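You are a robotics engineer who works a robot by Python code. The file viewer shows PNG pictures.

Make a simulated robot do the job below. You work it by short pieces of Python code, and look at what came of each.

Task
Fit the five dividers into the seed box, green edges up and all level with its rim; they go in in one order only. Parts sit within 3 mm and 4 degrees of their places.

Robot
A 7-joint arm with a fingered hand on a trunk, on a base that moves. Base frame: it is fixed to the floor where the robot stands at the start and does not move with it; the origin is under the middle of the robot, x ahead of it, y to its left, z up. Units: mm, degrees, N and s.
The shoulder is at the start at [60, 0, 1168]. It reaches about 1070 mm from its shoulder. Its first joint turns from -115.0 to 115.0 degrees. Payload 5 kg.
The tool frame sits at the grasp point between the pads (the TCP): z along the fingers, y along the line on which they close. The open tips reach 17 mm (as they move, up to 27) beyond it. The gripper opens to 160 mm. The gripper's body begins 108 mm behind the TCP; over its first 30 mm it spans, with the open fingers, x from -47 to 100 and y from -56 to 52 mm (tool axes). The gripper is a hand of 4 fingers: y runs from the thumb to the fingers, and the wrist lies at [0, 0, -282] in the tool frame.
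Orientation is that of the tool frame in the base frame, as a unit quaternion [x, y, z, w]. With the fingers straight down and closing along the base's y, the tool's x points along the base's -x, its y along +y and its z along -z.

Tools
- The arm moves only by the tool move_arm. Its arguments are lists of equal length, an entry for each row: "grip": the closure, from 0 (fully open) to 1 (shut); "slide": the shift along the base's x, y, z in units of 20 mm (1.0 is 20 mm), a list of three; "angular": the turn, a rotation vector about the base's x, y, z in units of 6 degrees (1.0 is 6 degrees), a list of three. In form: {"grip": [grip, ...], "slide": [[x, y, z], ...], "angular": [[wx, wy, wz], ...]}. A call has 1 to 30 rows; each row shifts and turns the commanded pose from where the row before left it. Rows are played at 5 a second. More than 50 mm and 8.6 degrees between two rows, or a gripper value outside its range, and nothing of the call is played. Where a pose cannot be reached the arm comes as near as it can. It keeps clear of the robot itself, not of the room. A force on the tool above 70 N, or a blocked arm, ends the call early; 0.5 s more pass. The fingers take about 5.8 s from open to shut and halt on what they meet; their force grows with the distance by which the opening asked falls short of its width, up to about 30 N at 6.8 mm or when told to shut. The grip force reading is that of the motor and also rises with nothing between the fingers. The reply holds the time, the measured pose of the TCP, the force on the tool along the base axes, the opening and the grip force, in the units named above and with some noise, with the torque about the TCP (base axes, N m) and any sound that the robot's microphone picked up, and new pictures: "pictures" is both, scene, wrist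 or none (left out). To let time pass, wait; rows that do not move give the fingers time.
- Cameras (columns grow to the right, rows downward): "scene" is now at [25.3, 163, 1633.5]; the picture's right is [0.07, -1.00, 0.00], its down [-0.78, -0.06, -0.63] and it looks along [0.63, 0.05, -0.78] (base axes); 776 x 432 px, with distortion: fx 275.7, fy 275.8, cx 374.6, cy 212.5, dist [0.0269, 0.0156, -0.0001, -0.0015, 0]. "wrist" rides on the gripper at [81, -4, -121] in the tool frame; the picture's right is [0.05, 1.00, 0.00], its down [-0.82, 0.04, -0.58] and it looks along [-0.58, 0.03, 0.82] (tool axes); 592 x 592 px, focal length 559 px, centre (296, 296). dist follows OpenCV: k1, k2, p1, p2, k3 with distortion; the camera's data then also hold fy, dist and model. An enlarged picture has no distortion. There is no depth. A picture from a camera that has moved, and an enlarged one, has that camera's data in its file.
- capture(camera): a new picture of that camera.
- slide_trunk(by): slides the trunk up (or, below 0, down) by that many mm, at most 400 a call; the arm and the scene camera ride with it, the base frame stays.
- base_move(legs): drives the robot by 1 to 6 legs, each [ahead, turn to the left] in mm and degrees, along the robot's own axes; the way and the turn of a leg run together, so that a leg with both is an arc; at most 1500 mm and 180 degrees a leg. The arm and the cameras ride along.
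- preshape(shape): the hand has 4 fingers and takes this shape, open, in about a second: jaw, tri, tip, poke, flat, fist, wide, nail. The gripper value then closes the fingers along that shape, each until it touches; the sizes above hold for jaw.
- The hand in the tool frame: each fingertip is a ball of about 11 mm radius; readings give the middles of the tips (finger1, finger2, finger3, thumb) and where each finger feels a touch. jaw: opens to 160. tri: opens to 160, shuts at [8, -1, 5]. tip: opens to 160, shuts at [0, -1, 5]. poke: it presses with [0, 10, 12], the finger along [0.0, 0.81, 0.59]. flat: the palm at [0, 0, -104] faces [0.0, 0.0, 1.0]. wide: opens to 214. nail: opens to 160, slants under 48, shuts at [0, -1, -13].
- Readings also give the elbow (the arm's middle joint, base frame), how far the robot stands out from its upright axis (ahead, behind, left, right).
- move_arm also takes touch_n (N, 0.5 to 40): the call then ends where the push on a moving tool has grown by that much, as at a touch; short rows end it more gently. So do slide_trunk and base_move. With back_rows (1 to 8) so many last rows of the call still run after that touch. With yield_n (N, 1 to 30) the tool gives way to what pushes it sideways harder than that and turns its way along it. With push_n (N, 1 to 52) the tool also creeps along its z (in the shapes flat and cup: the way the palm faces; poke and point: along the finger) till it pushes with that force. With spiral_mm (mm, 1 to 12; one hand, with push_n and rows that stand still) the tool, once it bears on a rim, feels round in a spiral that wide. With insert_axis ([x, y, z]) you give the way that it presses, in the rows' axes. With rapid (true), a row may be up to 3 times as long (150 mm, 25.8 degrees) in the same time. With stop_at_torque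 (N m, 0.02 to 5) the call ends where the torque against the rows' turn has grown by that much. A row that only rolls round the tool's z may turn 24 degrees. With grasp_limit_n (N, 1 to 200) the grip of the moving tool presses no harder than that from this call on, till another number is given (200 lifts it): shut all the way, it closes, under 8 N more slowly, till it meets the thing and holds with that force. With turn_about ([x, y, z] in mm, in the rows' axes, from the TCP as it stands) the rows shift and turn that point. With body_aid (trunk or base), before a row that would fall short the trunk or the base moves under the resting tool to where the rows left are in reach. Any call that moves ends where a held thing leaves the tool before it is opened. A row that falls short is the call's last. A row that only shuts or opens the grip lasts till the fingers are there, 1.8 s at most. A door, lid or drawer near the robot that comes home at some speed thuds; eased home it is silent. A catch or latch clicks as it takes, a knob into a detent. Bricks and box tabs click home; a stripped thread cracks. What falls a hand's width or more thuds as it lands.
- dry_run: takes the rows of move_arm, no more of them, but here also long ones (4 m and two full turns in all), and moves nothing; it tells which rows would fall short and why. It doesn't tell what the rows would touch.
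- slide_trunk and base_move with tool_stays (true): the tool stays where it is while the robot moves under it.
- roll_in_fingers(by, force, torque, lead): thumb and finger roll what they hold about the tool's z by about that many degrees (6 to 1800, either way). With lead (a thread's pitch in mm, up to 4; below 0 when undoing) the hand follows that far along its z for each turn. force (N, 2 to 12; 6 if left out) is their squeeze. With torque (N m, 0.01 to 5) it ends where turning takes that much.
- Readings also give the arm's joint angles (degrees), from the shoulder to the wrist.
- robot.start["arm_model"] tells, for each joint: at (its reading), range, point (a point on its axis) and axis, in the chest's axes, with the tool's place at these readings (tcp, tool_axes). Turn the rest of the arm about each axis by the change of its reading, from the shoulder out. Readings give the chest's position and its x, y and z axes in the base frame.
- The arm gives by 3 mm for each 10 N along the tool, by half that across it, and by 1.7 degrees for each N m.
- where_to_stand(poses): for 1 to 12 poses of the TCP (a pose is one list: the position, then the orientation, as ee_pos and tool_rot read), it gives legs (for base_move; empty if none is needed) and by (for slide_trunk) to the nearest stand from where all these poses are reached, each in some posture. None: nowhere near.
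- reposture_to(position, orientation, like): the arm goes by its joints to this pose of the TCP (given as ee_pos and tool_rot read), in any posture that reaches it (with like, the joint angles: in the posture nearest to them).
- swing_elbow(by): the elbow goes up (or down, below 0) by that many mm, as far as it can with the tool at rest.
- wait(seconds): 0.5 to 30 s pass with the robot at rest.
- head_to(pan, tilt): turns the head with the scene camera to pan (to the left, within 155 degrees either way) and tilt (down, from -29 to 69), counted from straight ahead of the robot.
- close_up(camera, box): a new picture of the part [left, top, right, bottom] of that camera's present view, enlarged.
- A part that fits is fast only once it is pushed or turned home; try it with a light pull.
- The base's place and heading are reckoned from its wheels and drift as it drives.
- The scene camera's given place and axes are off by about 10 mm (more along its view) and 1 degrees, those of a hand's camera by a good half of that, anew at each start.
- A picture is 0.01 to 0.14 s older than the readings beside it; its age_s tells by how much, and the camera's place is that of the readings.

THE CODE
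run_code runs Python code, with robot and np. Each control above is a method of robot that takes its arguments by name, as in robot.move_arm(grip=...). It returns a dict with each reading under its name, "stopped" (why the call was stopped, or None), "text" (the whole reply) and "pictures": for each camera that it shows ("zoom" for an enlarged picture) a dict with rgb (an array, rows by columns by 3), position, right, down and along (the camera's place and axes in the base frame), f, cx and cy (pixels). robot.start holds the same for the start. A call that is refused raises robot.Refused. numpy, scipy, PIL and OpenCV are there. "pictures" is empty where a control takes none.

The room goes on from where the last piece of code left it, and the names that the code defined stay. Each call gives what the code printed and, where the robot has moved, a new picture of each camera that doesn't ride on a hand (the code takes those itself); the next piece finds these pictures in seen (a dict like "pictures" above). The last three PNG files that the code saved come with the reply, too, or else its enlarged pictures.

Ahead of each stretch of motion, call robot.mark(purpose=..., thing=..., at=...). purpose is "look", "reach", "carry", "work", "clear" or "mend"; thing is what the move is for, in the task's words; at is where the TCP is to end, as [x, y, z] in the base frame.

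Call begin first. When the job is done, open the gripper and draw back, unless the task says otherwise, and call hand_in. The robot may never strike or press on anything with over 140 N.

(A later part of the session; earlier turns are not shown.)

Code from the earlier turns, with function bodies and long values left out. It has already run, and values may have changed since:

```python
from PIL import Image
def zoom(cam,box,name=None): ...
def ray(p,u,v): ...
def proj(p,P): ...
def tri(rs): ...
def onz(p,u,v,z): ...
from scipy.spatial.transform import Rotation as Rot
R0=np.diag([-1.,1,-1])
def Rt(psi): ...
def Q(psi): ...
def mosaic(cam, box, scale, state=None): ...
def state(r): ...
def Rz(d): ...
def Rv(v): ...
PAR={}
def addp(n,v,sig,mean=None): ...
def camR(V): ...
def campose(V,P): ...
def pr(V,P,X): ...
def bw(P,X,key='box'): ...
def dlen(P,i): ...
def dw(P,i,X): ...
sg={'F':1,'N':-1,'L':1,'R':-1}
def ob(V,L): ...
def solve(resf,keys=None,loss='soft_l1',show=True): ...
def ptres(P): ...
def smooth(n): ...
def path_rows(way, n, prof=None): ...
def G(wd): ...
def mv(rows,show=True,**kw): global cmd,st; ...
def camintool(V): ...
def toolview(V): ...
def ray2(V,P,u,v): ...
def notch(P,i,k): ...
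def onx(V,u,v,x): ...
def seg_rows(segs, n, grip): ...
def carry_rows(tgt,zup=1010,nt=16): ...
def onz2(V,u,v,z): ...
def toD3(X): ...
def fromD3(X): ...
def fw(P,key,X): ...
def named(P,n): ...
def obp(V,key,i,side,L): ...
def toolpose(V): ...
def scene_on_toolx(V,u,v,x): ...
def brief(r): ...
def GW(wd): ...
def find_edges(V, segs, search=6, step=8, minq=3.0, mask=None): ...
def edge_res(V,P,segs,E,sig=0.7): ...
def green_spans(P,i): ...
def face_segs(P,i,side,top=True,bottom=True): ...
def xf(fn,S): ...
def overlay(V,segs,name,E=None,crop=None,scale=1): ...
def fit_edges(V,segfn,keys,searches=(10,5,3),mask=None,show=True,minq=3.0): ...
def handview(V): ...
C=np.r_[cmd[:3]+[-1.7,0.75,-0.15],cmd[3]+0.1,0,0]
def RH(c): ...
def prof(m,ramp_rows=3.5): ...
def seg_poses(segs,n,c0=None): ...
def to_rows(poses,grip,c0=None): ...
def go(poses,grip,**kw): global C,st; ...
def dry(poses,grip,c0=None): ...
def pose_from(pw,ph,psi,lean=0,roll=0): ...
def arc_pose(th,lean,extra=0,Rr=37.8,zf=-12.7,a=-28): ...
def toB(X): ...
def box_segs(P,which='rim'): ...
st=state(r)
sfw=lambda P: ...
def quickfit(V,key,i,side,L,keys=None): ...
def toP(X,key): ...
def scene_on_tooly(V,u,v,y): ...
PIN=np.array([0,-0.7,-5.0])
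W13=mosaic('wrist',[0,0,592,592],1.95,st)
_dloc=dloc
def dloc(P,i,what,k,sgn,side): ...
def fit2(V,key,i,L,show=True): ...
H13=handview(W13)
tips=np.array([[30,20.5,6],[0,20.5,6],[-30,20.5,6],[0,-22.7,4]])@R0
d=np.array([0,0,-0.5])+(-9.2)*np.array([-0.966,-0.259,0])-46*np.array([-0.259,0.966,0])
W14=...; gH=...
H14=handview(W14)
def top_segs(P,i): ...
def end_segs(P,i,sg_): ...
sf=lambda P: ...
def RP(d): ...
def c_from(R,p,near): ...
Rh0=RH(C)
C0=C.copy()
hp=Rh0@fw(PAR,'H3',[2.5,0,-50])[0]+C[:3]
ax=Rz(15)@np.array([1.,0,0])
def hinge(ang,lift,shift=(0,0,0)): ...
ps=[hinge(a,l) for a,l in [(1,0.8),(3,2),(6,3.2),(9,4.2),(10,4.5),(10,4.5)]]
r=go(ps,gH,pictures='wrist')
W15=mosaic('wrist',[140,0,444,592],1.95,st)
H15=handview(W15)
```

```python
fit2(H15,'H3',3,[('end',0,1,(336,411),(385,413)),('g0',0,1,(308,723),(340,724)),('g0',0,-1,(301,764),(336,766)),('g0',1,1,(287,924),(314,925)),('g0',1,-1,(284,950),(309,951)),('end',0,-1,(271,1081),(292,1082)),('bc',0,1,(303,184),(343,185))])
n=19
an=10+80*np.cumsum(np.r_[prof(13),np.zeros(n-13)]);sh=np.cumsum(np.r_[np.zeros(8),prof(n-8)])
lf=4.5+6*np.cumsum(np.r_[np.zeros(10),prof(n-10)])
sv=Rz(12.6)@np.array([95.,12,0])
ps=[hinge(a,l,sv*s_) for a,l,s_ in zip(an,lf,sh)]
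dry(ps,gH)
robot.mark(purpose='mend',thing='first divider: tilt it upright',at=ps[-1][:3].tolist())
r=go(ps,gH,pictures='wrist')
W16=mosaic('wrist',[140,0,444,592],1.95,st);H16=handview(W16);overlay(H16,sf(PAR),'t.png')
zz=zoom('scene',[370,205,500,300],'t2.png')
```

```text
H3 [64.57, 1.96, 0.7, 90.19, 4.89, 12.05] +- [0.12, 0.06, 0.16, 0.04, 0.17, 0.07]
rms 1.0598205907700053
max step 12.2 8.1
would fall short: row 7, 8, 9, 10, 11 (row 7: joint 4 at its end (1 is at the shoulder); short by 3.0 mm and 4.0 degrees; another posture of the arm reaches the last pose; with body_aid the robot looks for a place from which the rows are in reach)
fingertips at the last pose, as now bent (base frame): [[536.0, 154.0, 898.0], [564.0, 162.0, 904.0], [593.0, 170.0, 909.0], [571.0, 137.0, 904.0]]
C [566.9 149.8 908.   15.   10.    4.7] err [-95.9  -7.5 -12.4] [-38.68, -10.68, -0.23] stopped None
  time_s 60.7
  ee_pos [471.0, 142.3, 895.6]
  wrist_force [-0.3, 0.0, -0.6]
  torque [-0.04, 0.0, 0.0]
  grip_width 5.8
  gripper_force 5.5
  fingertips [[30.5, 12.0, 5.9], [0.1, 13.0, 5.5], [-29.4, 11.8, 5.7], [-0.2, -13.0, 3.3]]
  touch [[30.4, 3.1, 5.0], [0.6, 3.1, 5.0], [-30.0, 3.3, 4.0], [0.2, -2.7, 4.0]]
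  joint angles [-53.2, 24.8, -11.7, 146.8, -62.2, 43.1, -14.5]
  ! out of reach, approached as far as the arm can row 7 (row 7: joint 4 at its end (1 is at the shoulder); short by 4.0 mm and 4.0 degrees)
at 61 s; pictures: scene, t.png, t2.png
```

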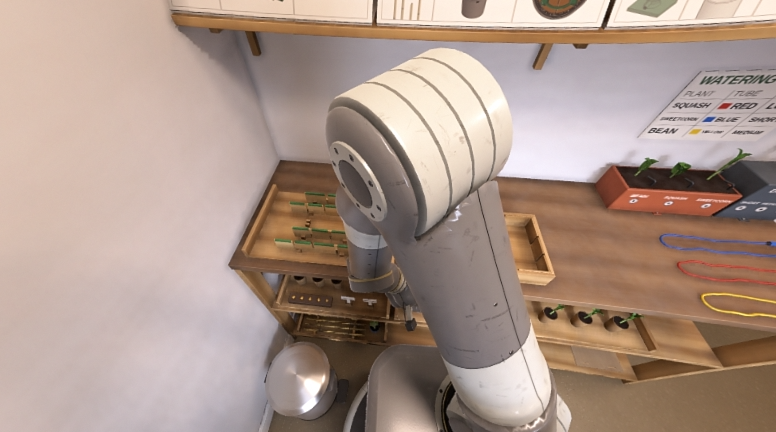

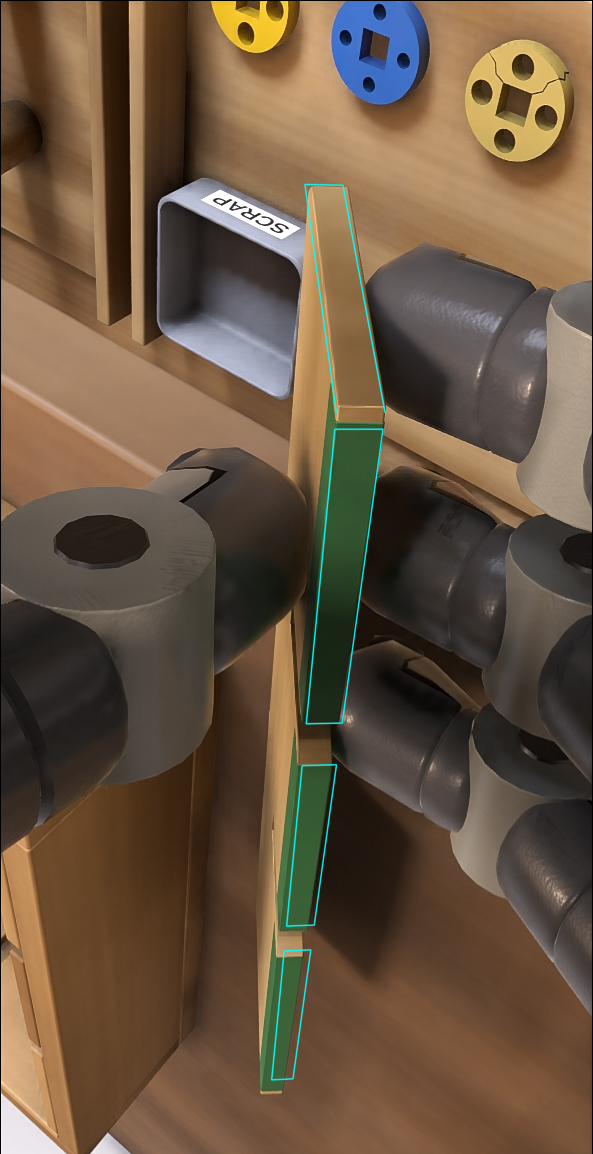

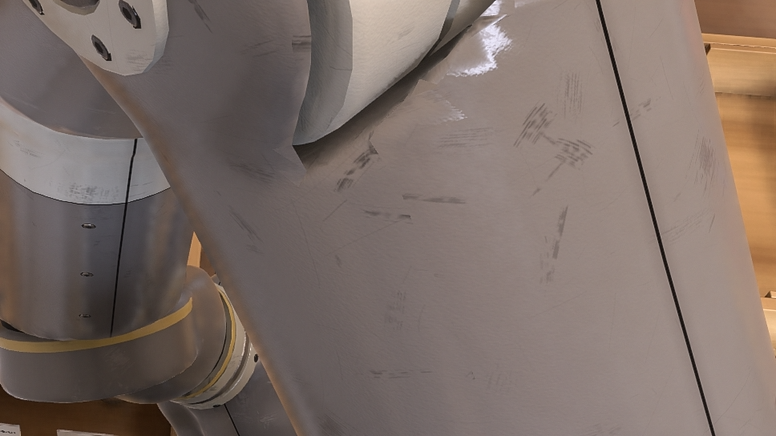

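```python
fit2(H16,'H3',3,[('end',0,1,(336,406),(385,408)),('g0',0,1,(305,723),(340,724)),('g0',0,-1,(298,765),(331,766)),('g0',1,1,(279,930),(305,931)),('g0',1,-1,(277,956),(301,957)),('end',0,-1,(260,1093),(281,1094)),('bc',0,1,(309,186),(349,187))])
E=fit_edges(H16,sf,['H3'],(4,3))
def sync(near=None):
    global C
    C=c_from(Rot.from_quat(st['tool_rot']).as_matrix()@R0,np.array(st['ee_pos']),C[3] if near is None else near)
sync();print(C)
def dry(poses,grip,c0=None):
    rows=to_rows(np.atleast_2d(poses),grip,c0);print('max step',(np.linalg.norm(rows['slide'],axis=1).max()*20).round(1),(np.linalg.norm(rows['angular'],axis=1).max()*6).round(1))
    t=robot.dry_run(**rows)['text'];print(t.split('\n')[0]);return t.startswith('every row')
def hand_for(key,pw,yaw,near):
    R=Rz(yaw)@RP(PAR[key]).T;return c_from(R,np.array(pw)-R@PAR[key][:3],near)
T=hand_for('H3',bw(PAR,[0,PAR['gb'][2],62])[0],PAR['box'][3]+90,15);d=T-C;print(T)
ua=Rz(PAR['box'][3])[:,0];ub=Rz(PAR['box'][3])[:,1]
da=d[:3]@ua;db=d[:3]@ub
ps=seg_poses([(0,9,[0,0,d[2]+15,0,0,0]),(0,12,[*(ua*da),0,0,0]),(4,16,[0,0,0,*d[3:]]),(7,20,[*(ub*db),0,0,0]),(16,22,[0,0,-15,0,0,0])],22)
L=dlen(PAR,3);cor=fw(PAR,'H3',[[0,L,-50],[0,-L,-50]])
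for i in (0,2,4,6,8,10,12,14,21): print(i,toB(cor@RH(ps[i]).T+ps[i][:3]).round().tolist())
if dry(ps,gH):
    robot.mark(purpose='carry',thing='first divider (short, both notches up)',at=(T[:3]-[0,0,28]).tolist())
    r=go(ps,gH,pictures='wrist')
    W17=mosaic('wrist',[0,0,592,592],2.9,st);H17=handview(W17);Image.fromarray(W17['rgb']).save('t.png')
    S17=mosaic('scene',[432,190,561,292],6,st);Image.fromarray(S17['rgb']).save('t2.png')
```

```text
H3 [64.68, 0.84, 1.58, 89.47, 4.14, 11.05] +- [0.12, 0.06, 0.15, 0.05, 0.18, 0.07]
rms 1.1254800999822059
H3 [64.78, 0.94, 1.39, 89.46, 4.15, 10.96] +- [0.07, 0.01, 0.08, 0.01, 0.05, 0.04]
  n 225 median |res| px 0.46
[471.  142.3 895.6  21.4   8.  -35.9]
[645.3 -66.5 967.6  12.3  11.    4.1]
0 [[-222.0, 165.0, -50.0], [-24.0, 172.0, -52.0]]
2 [[-203.0, 165.0, -30.0], [-5.0, 172.0, -32.0]]
4 [[-175.0, 165.0, -1.0], [23.0, 172.0, -3.0]]
6 [[-148.0, 169.0, 24.0], [51.0, 174.0, 21.0]]
8 [[-120.0, 160.0, 31.0], [79.0, 163.0, 27.0]]
10 [[-101.0, 120.0, 29.0], [97.0, 122.0, 26.0]]
12 [[-100.0, 77.0, 27.0], [99.0, 78.0, 26.0]]
14 [[-99.0, 32.0, 27.0], [99.0, 32.0, 27.0]]
21 [[-99.0, -52.0, 12.0], [99.0, -52.0, 12.0]]
max step 25.4 4.5
every row is in reach
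C [645.3 -66.5 967.6  12.3  11.    4.1] err [ 1.2 -0.9 -1.3] [-0.43, -0.28, 0.17] stopped None
  time_s 65.6
  ee_pos [646.5, -67.4, 966.3]
  wrist_force [1.3, -0.4, -0.3]
  torque [-0.02, 0.01, -0.02]
  grip_width 3.4
  gripper_force 1.2
  fingertips [[30.5, 12.0, 5.9], [0.1, 13.0, 5.5], [-30.4, 12.4, 5.8], [0.1, -13.1, 3.5]]
  touch [[29.3, 2.1, 4.5], [0.1, 3.4, 4.9], [-29.6, 2.9, 6.6], [0.0, -2.2, 4.7]]
  joint angles [16.8, 14.9, -19.2, 128.9, 17.2, 37.6, -155.0]
at 66 s; pictures: scene, t.png, t2.png
```

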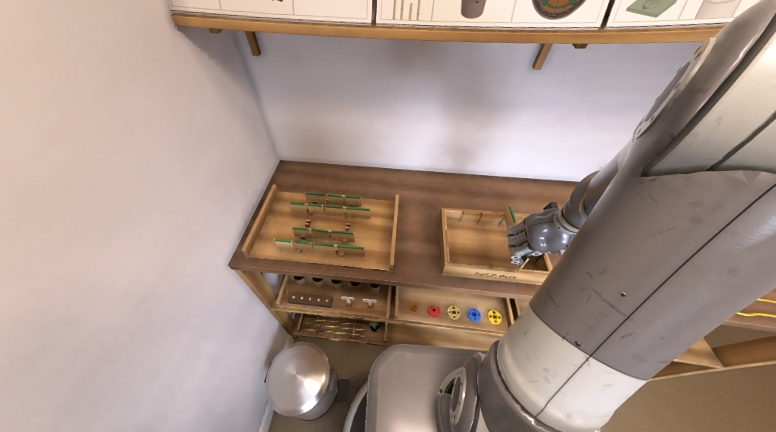

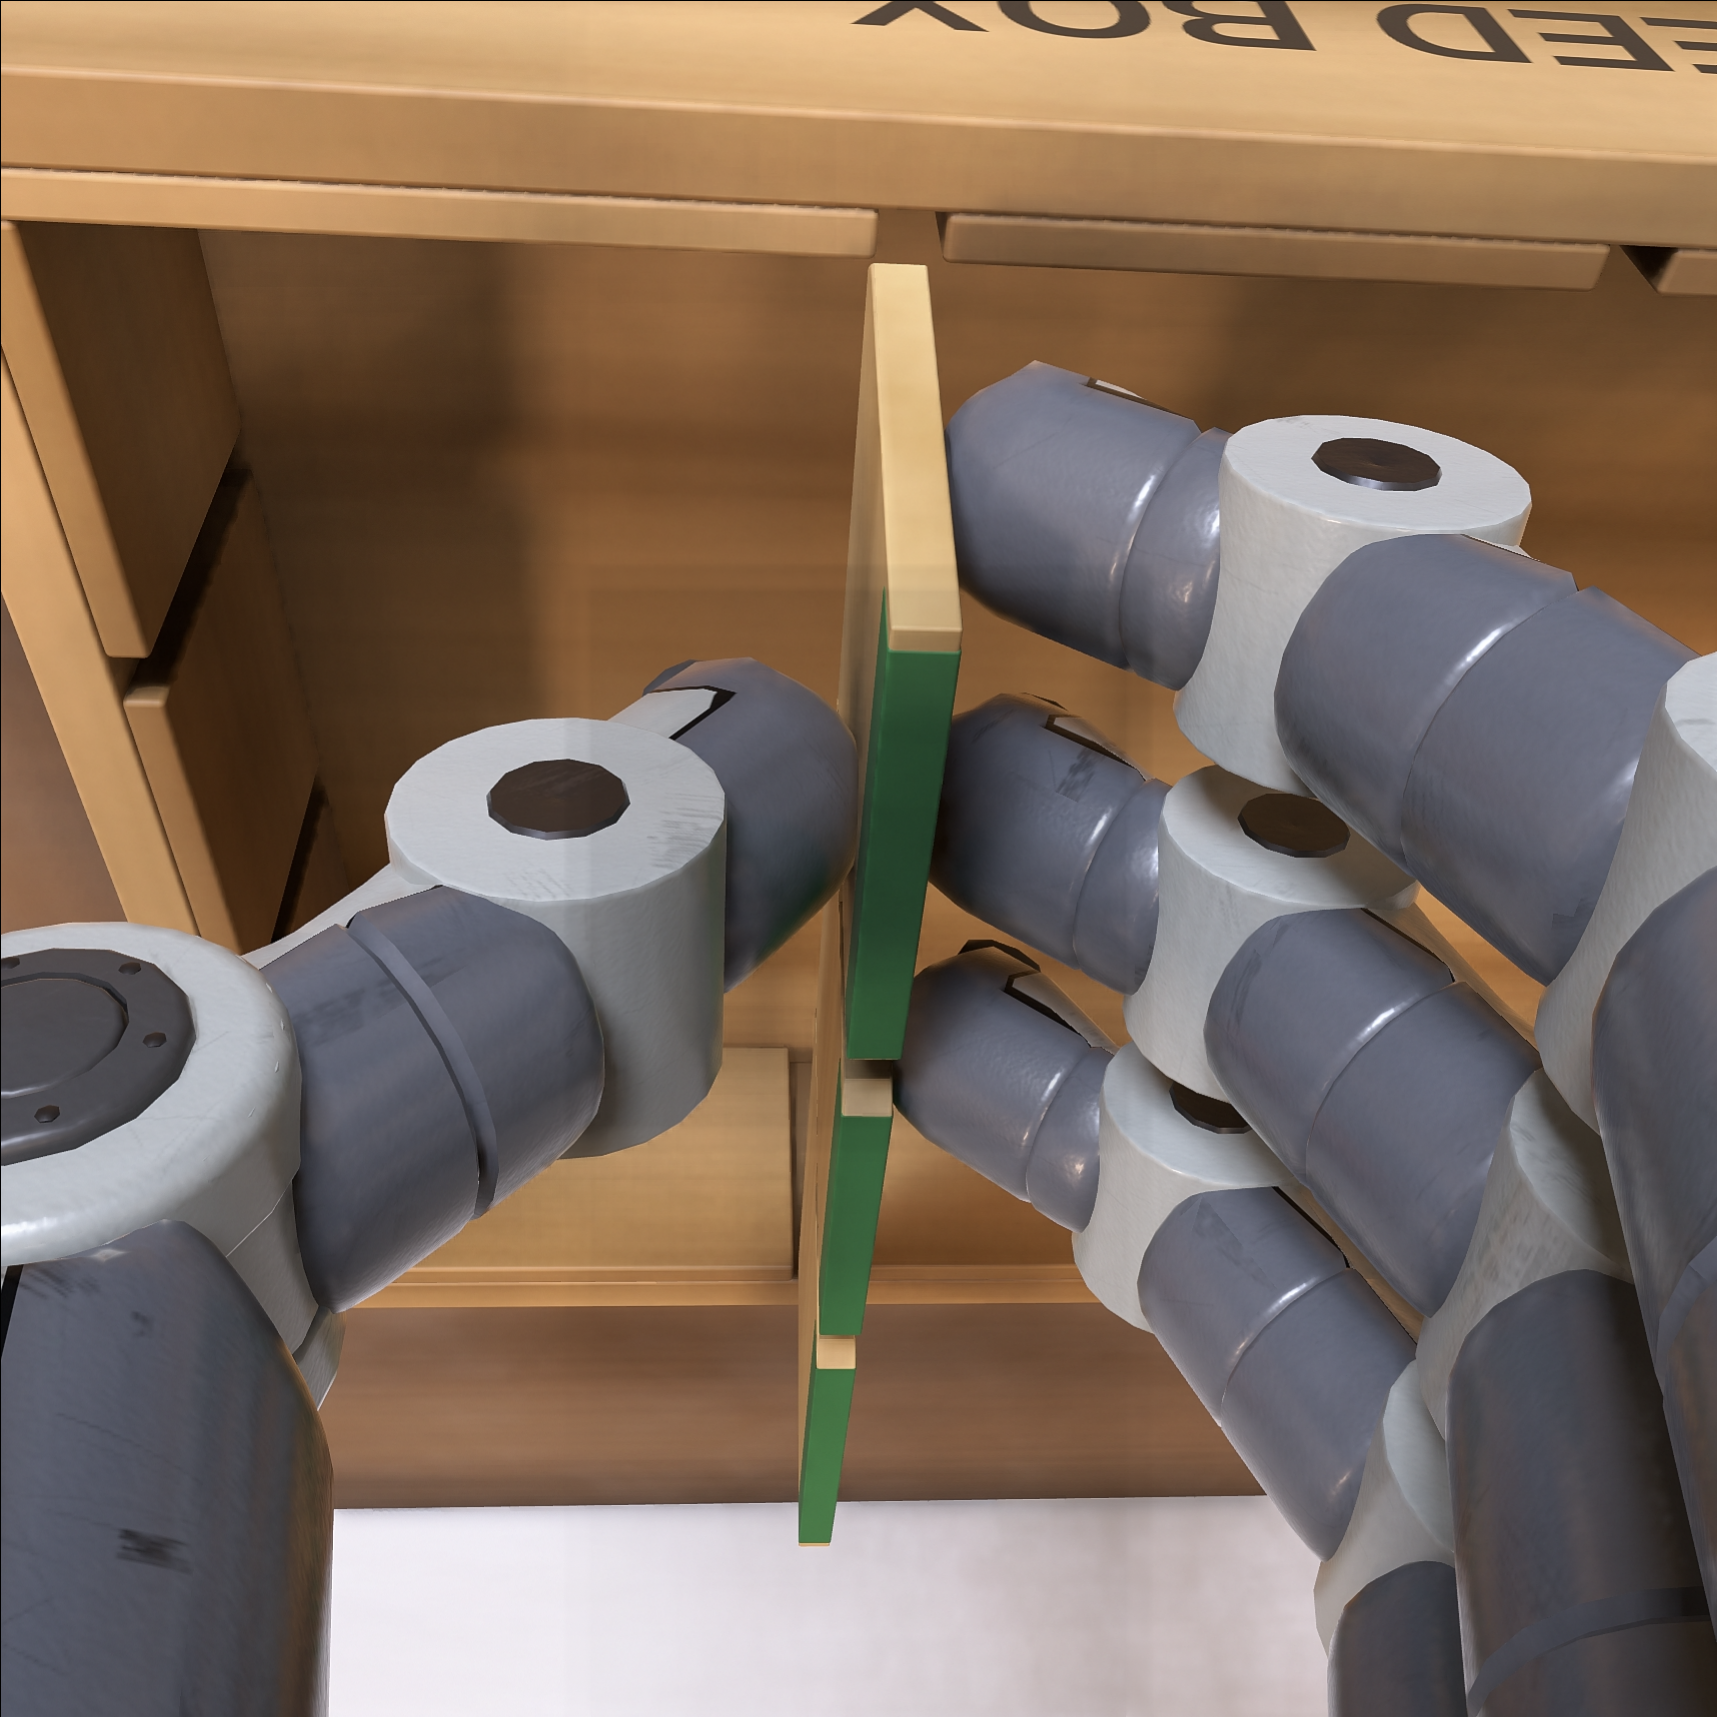

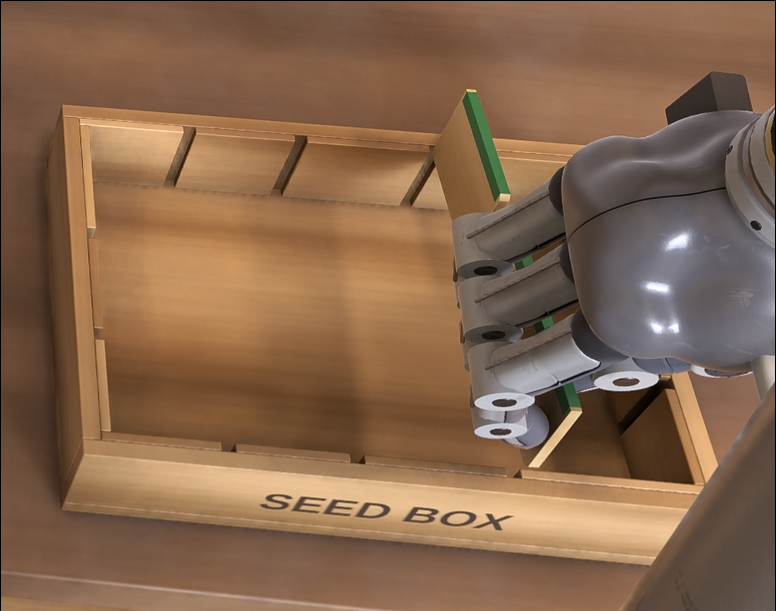

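```python
fit2(H17,'H3',3,[('end',0,1,(890,627),(962,630)),('g0',0,1,(848,1059),(900,1060)),('g0',0,-1,(842,1115),(891,1117)),('g0',1,1,(820,1335),(859,1336)),('g0',1,-1,(818,1368),(855,1369)),('end',0,-1,(799,1546),(829,1547)),('bc',0,1,(870,264),(926,265))])
E=fit_edges(H17,sf,['H3'],(4,3))
def liner_segs(P,wall,k,sides=(-1,1),vert=False):
    # edges of groove k in wall N/F/L/R
    A,B=P['AB'];l=P['l'][0];g_=P['g'][0]/2;H=P['H'][0];S=[];s_=sg[wall]
    for sd in sides:
        if wall in 'NF':
            x=P['gb'][k]+sd*g_;S+=[[[s_*(A-l),x,-1.5],[s_*(A-l),x,-H+1.5]]] if vert else [[[s_*(A-l+.7),x,0],[s_*(A-.7),x,0]]]
        else:
            x=P['ga'][k]+sd*g_;S+=[[[x,s_*(B-l),-1.5],[x,s_*(B-l),-H+1.5]]] if vert else [[[x,s_*(B-l+.7),0],[x,s_*(B-.7),0]]]
    return S
def line_seg(P,wall,off,lo,hi,z=0):
    A,B=P['AB'];e={'o':P['t'][0],'i':0,'l':-P['l'][0]}[off];s_=sg[wall];z=-P['H'][0] if z else 0
    return [[[s_*(A+e),lo,z],[s_*(A+e),hi,z]]] if wall in 'NF' else [[[lo,s_*(B+e),z],[hi,s_*(B+e),z]]]
def bs17(P):
    S=liner_segs(P,'N',2)+liner_segs(P,'N',1)+liner_segs(P,'R',0)+liner_segs(P,'F',2,(-1,),True)
    S+=line_seg(P,'N','o',-135,25)+line_seg(P,'N','i',-135,25)+line_seg(P,'N','l',-133,-57)+line_seg(P,'N','l',-47,15)
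    S+=line_seg(P,'F','o',-140,-60)+line_seg(P,'F','o',-45,-5)+line_seg(P,'R','o',-45,10)+line_seg(P,'R','i',-75,15)+line_seg(P,'F','l',-70,-57,1)+line_seg(P,'R','l',-93,-45)+line_seg(P,'R','l',-35,15)
    return xf(lambda X:bw(P,X),np.array(S))
def newjit(V,name): addp(name,[0]*6,np.array([1.2,1.2,1.2,.2,.2,.2]));V['jit']=name
def boxpts(V,L):
    O=[(n,np.array(uv)+.5) for n,uv in L];solve(lambda P:np.concatenate([pr(V,P,named(P,n))[0]-uv for n,uv in O])/2,[V['jit']],show=False)
_named5=named
def named(P,n):
    if n[0]=='gN': return bw(P,[-P['AB'][0],P['gb'][n[1]]+n[2]*P['g'][0]/2,0])[0]
    return _named5(P,n)
newjit(W17,'j17');boxpts(W17,[(('gN',2,-1),(878,209)),(('gN',2,1),(946,212)),(('gN',1,-1),(1611,244)),(('gR',0,-1),(110,657)),(('gF',2,-1),(792,1279))])
Eb=fit_edges(W17,bs17,['j17'],(6,4,4))
def held_world(V,key,X):
    tp,tR=toolpose(V);return fw(PAR,key,X)@(tR@R0).T+tp
L=dlen(PAR,3)
print(np.round(toB(held_world(W17,'H3',[[0,L,-50],[0,-L,-50],[0,L,0],[0,-L,0]])),2).tolist(),PAR['gb'])
allp=lambda V,key,i: xf(lambda X:held_world(V,key,X),np.vstack([top_segs(PAR,i),end_segs(PAR,i,1),end_segs(PAR,i,-1)]))
overlay(W17,np.vstack([bs17(PAR),allp(W17,'H3',3)]),'t.png',Eb)
overlay(S17,np.vstack([xf(lambda X:bw(PAR,X),box_segs(PAR)),allp(W17,'H3',3)]),'t2.png',crop=[380,70,640,520],scale=3)
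```

```text
H3 [64.82, 0.45, -4.54, 89.87, 2.72, 14.91] +- [0.09, 0.04, 0.11, 0.03, 0.1, 0.05]
rms 0.6379183162191692
H3 [64.69, 0.41, -4.4, 89.84, 2.75, 14.99] +- [0.03, 0.01, 0.04, 0.01, 0.02, 0.02]
  n 292 median |res| px 0.71
j17 [0.35, -1.02, 0.33, 0.17, 0.1, 0.06] +- [0.02, 0.07, 0.04, 0.02, 0.01, 0.01]
j17 [0.35, -1.02, 0.34, 0.17, 0.1, 0.06] +- [0.02, 0.07, 0.04, 0.02, 0.01, 0.01]
  n 426 median |res| px 0.59
[[-102.57, -54.6, 12.32], [95.49, -51.81, -1.28], [-99.13, -55.46, 62.2], [98.93, -52.67, 48.59]] [ 80.3  20.2 -52.1]
at 66 s; pictures: t.png, t2.png
```

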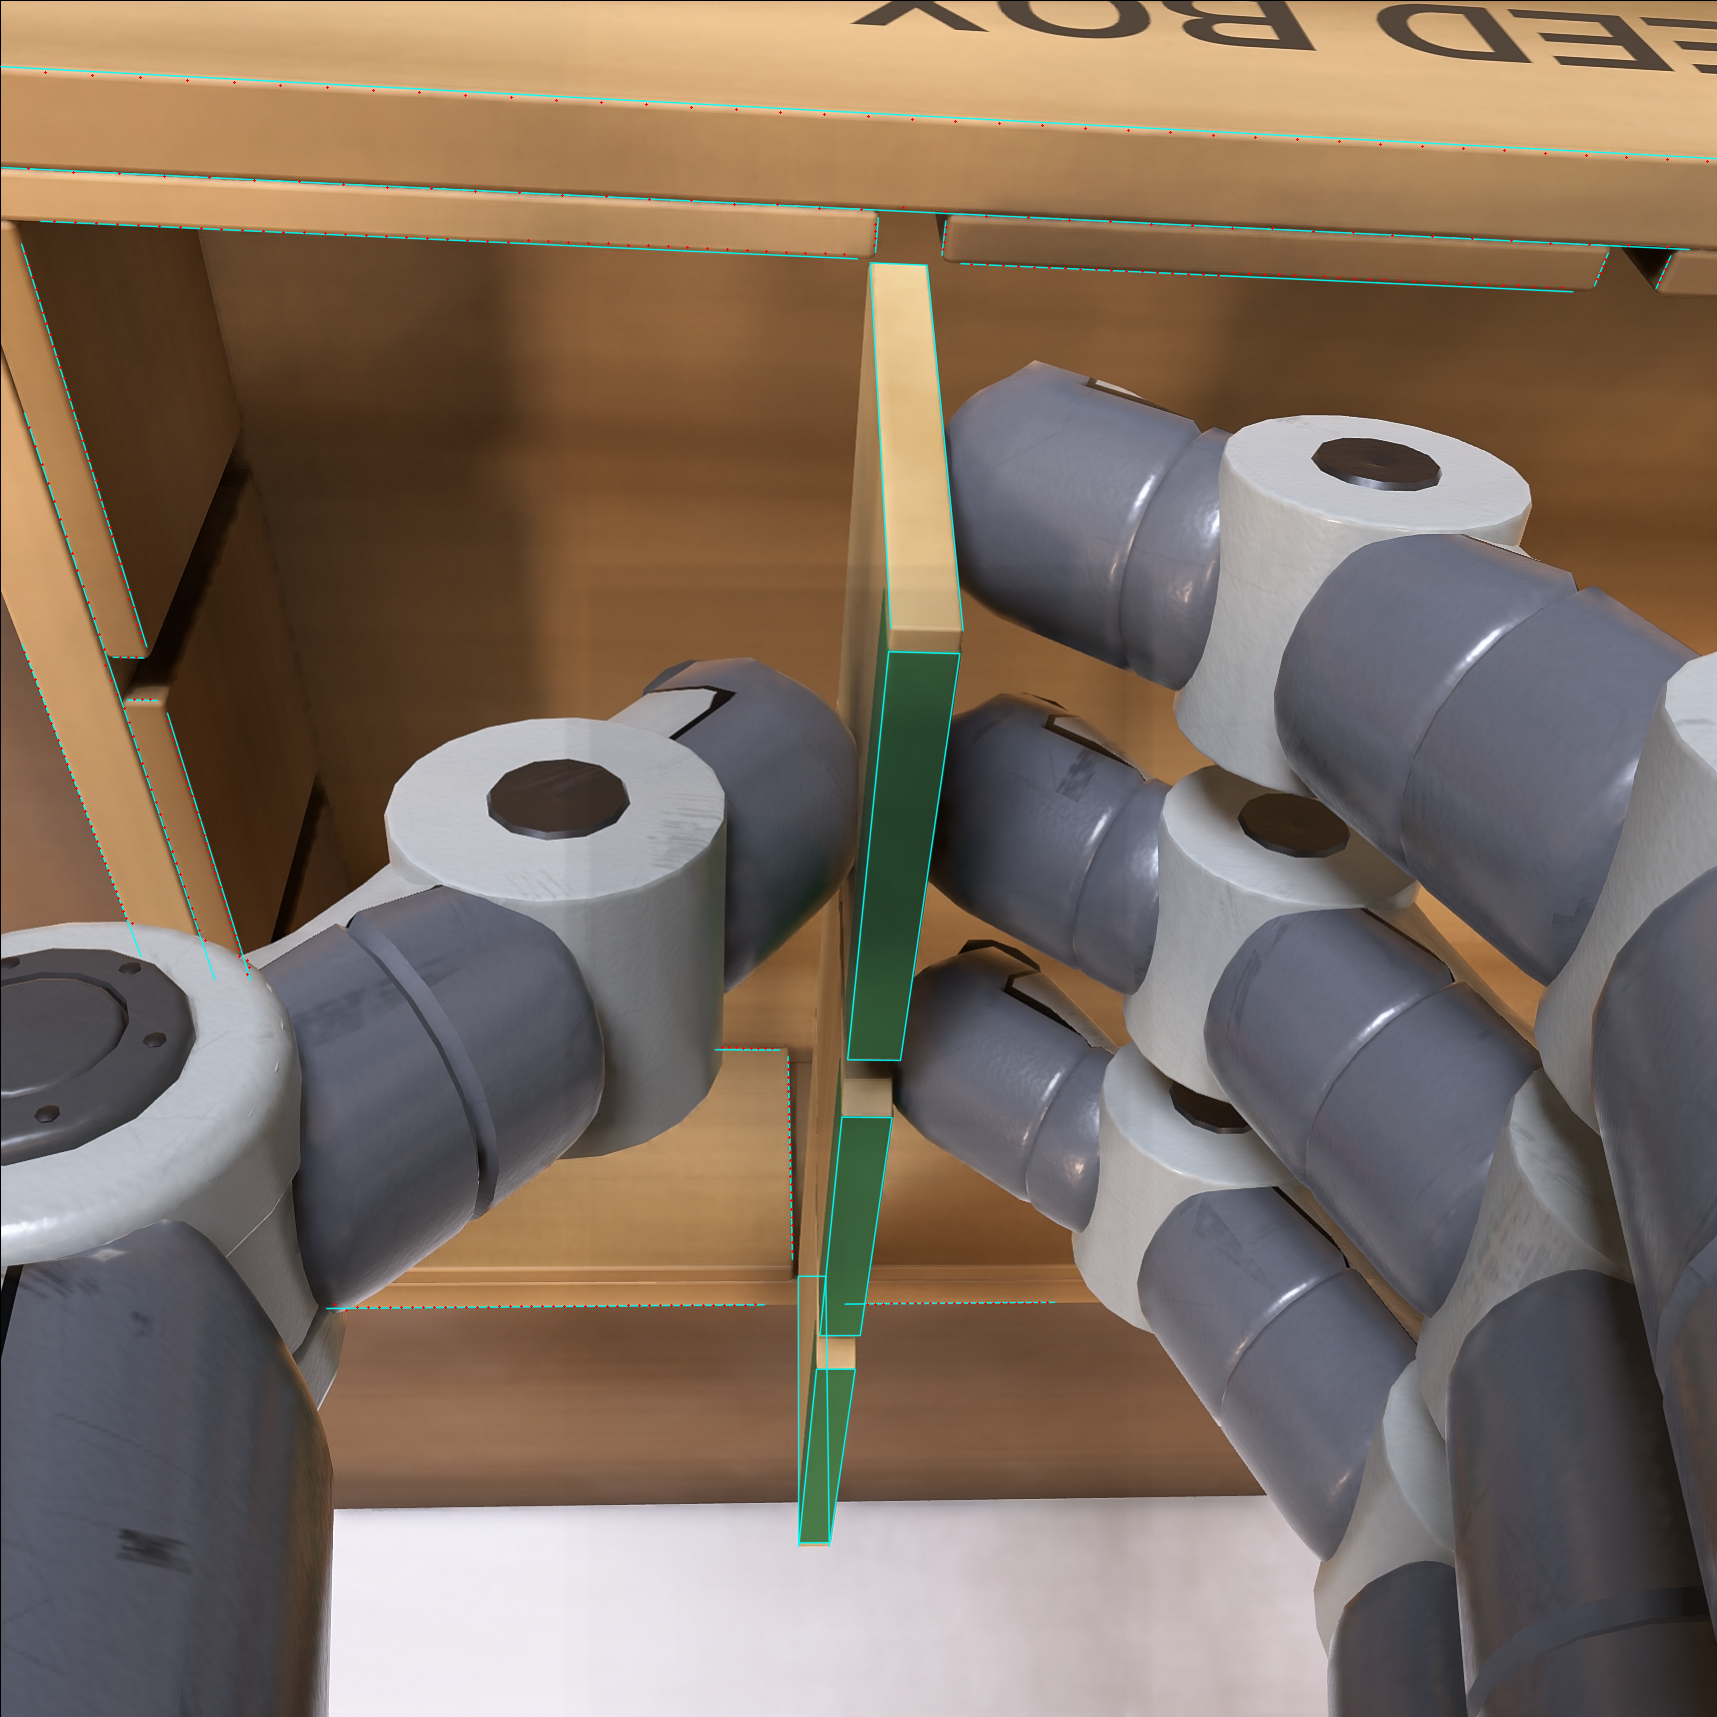

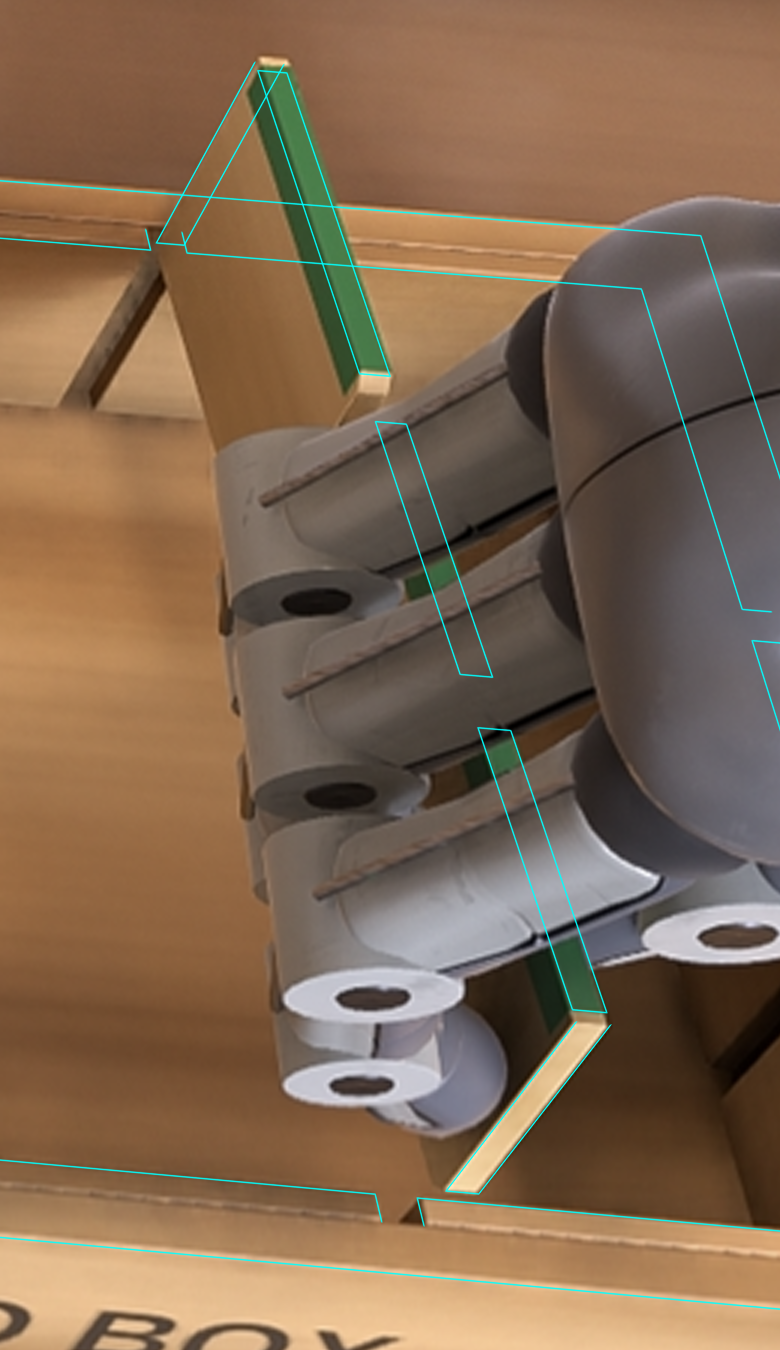

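```python
def corr_pose(V,key,ab,ztop,yaw):
    tp,tR=toolpose(V);Rh=tR@R0;Rp=Rh@RP(PAR[key]);pp=tp+Rh@PAR[key][:3]
    Rc=Rz(yaw)@Rp.T;pd=bw(PAR,[ab[0],ab[1],ztop])[0]
    tn=pd+Rc@(tp-pp)
    return c_from(Rc@RH(C),C[:3]+tn-tp,C[3])
gH=G(0.1)
T=corr_pose(W17,'H3',(0,PAR['gb'][2]),54,PAR['box'][3]+90);d=T-C;print(d)
ps=seg_poses([(1,6,[d[0],d[1],0,*d[3:]]),(3,9,[0,0,d[2],0,0,0])],9)
r=go(ps,gH,grasp_limit_n=5,pictures='wrist')
W18=mosaic('wrist',[0,0,592,592],2.9,st);H18=handview(W18);newjit(W18,'j18')
overlay(H18,sf(PAR),'t.png')
```

```text
[ 0.2  2.7 -5.8 -0.5  3.9 -1. ]
C [645.5 -63.8 961.8  11.8  14.9   3.1] err [ 0.  -1.1 -1.8] [0.09, -0.08, 0.11] stopped None
  time_s 67.7
  ee_pos [645.5, -64.9, 960.0]
  wrist_force [-1.6, -0.5, 1.4]
  torque [0.0, -0.02, 0.0]
  grip_width 4.0
  gripper_force 5.0
  fingertips [[30.5, 12.0, 5.9], [-1.1, 11.8, 6.3], [-30.4, 12.4, 5.8], [0.0, -12.9, 3.5]]
  touch [[30.0, 3.0, 4.6], [0.8, 2.4, 5.2], [-30.1, 3.5, 5.0], [-0.1, -2.1, 3.8]]
  joint angles [19.5, 13.9, -16.7, 132.4, 25.5, 31.3, -159.7]
at 68 s; pictures: scene, t.png
```

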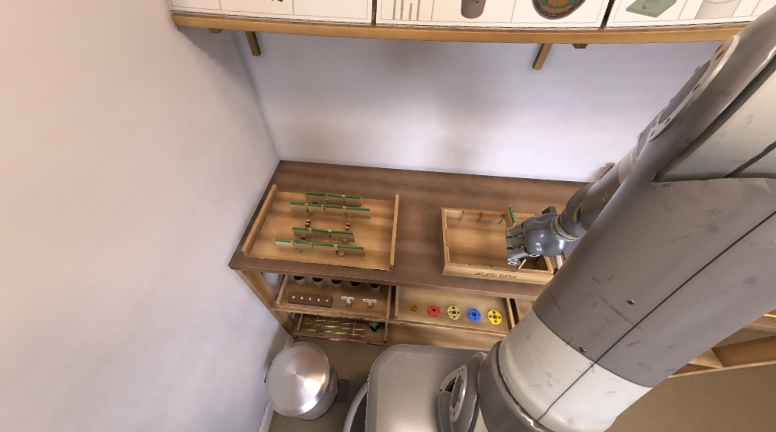

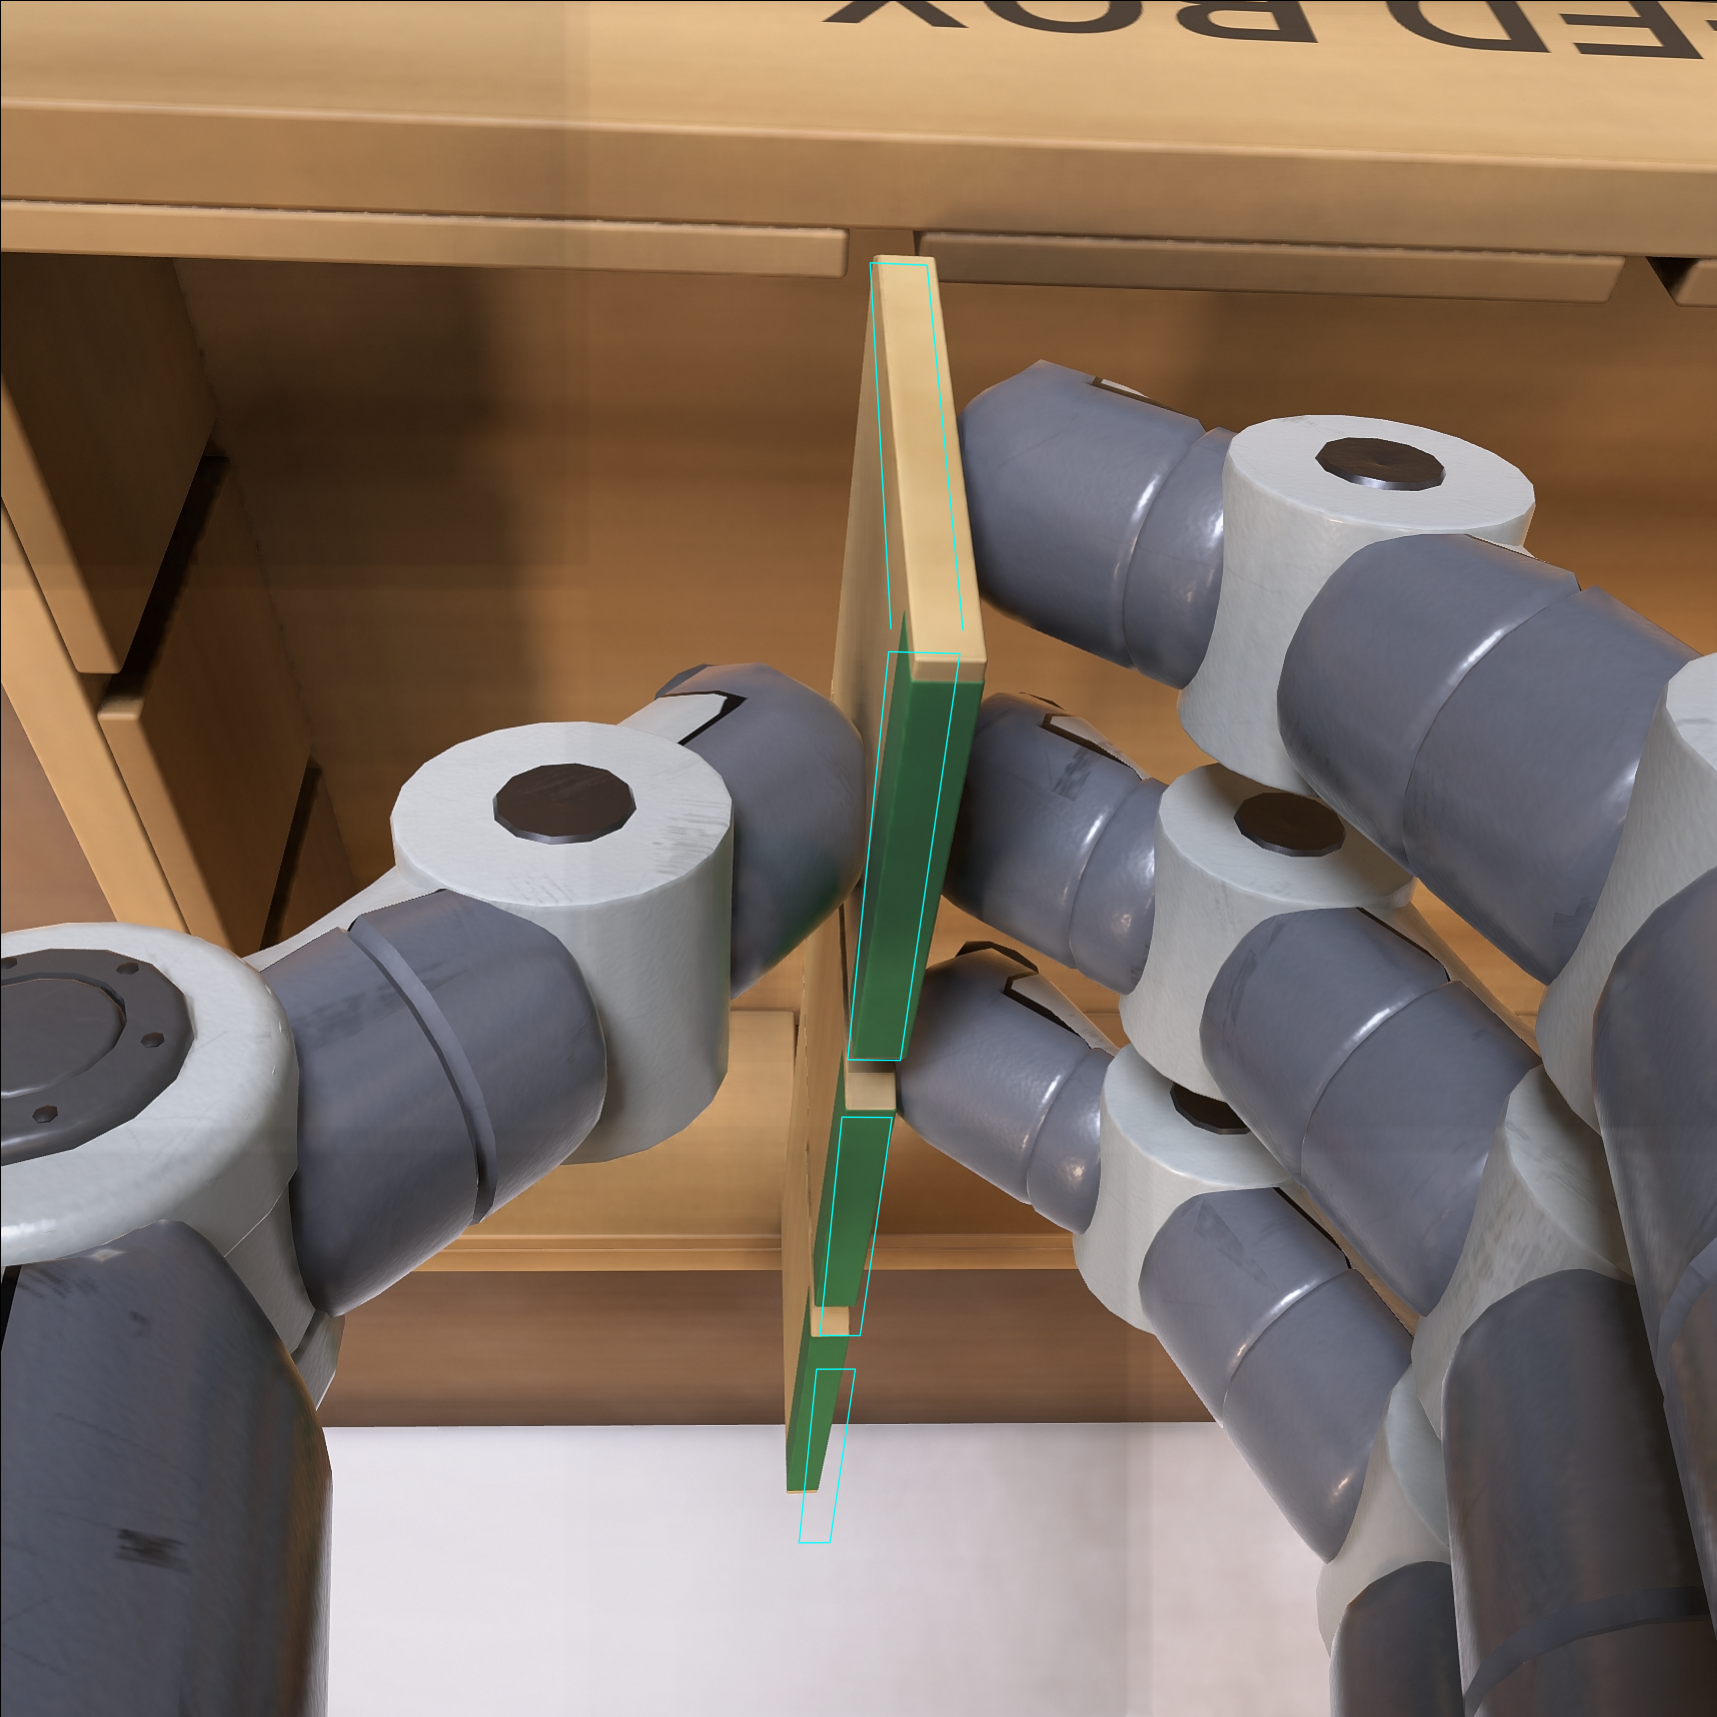

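```python
fit2(H18,'H3',3,[('end',0,1,(914,658),(987,661)),('g0',0,1,(850,1062),(903,1063)),('g0',0,-1,(845,1108),(895,1110)),('g0',1,1,(815,1306),(853,1307)),('g0',1,-1,(811,1336),(848,1337)),('end',0,-1,(787,1493),(816,1494)),('bc',0,1,(875,255),(934,257))])
E=fit_edges(H18,sf,['H3'],(4,3))
boxpts(W18,[(('gN',2,-1),(848,229)),(('gN',2,1),(920,231)),(('gN',1,-1),(1626,256)),(('gR',0,-1),(80,673))])
Eb=fit_edges(W18,bs17,['j18'],(7,5,4))
print(np.round(toB(held_world(W18,'H3',[[0,L,-50],[0,-L,-50],[0,L,0],[0,-L,0]])),2).tolist(),PAR['gb'])
S18=mosaic('scene',[432,190,561,292],6,st)
overlay(W18,np.vstack([bs17(PAR),allp(W18,'H3',3)]),'t.png',Eb,crop=[600,150,1100,1550])
overlay(S18,np.vstack([allp(W18,'H3',3)]),'t2.png',crop=[380,70,640,520],scale=3)
zz=zoom('wrist',[230,380,330,480],'t3.png')
```

```text
H3 [64.1, 0.02, -7.15, 88.62, 4.63, 18.11] +- [0.09, 0.04, 0.12, 0.03, 0.1, 0.05]
rms 1.578796878143773
H3 [64.04, 0.08, -7.14, 88.61, 4.7, 18.19] +- [0.03, 0.01, 0.04, 0.01, 0.02, 0.02]
  n 280 median |res| px 0.49
j18 [-0.96, -0.99, -0.12, -0.08, 0.01, -0.25] +- [0.02, 0.07, 0.06, 0.02, 0.01, 0.01]
  n 384 median |res| px 0.95
[[-103.63, -50.83, 6.99], [94.52, -55.42, -4.49], [-100.72, -49.76, 56.89], [97.43, -54.35, 45.41]] [ 80.3  20.2 -52.1]
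at 68 s; pictures: t.png, t2.png, t3.png
```

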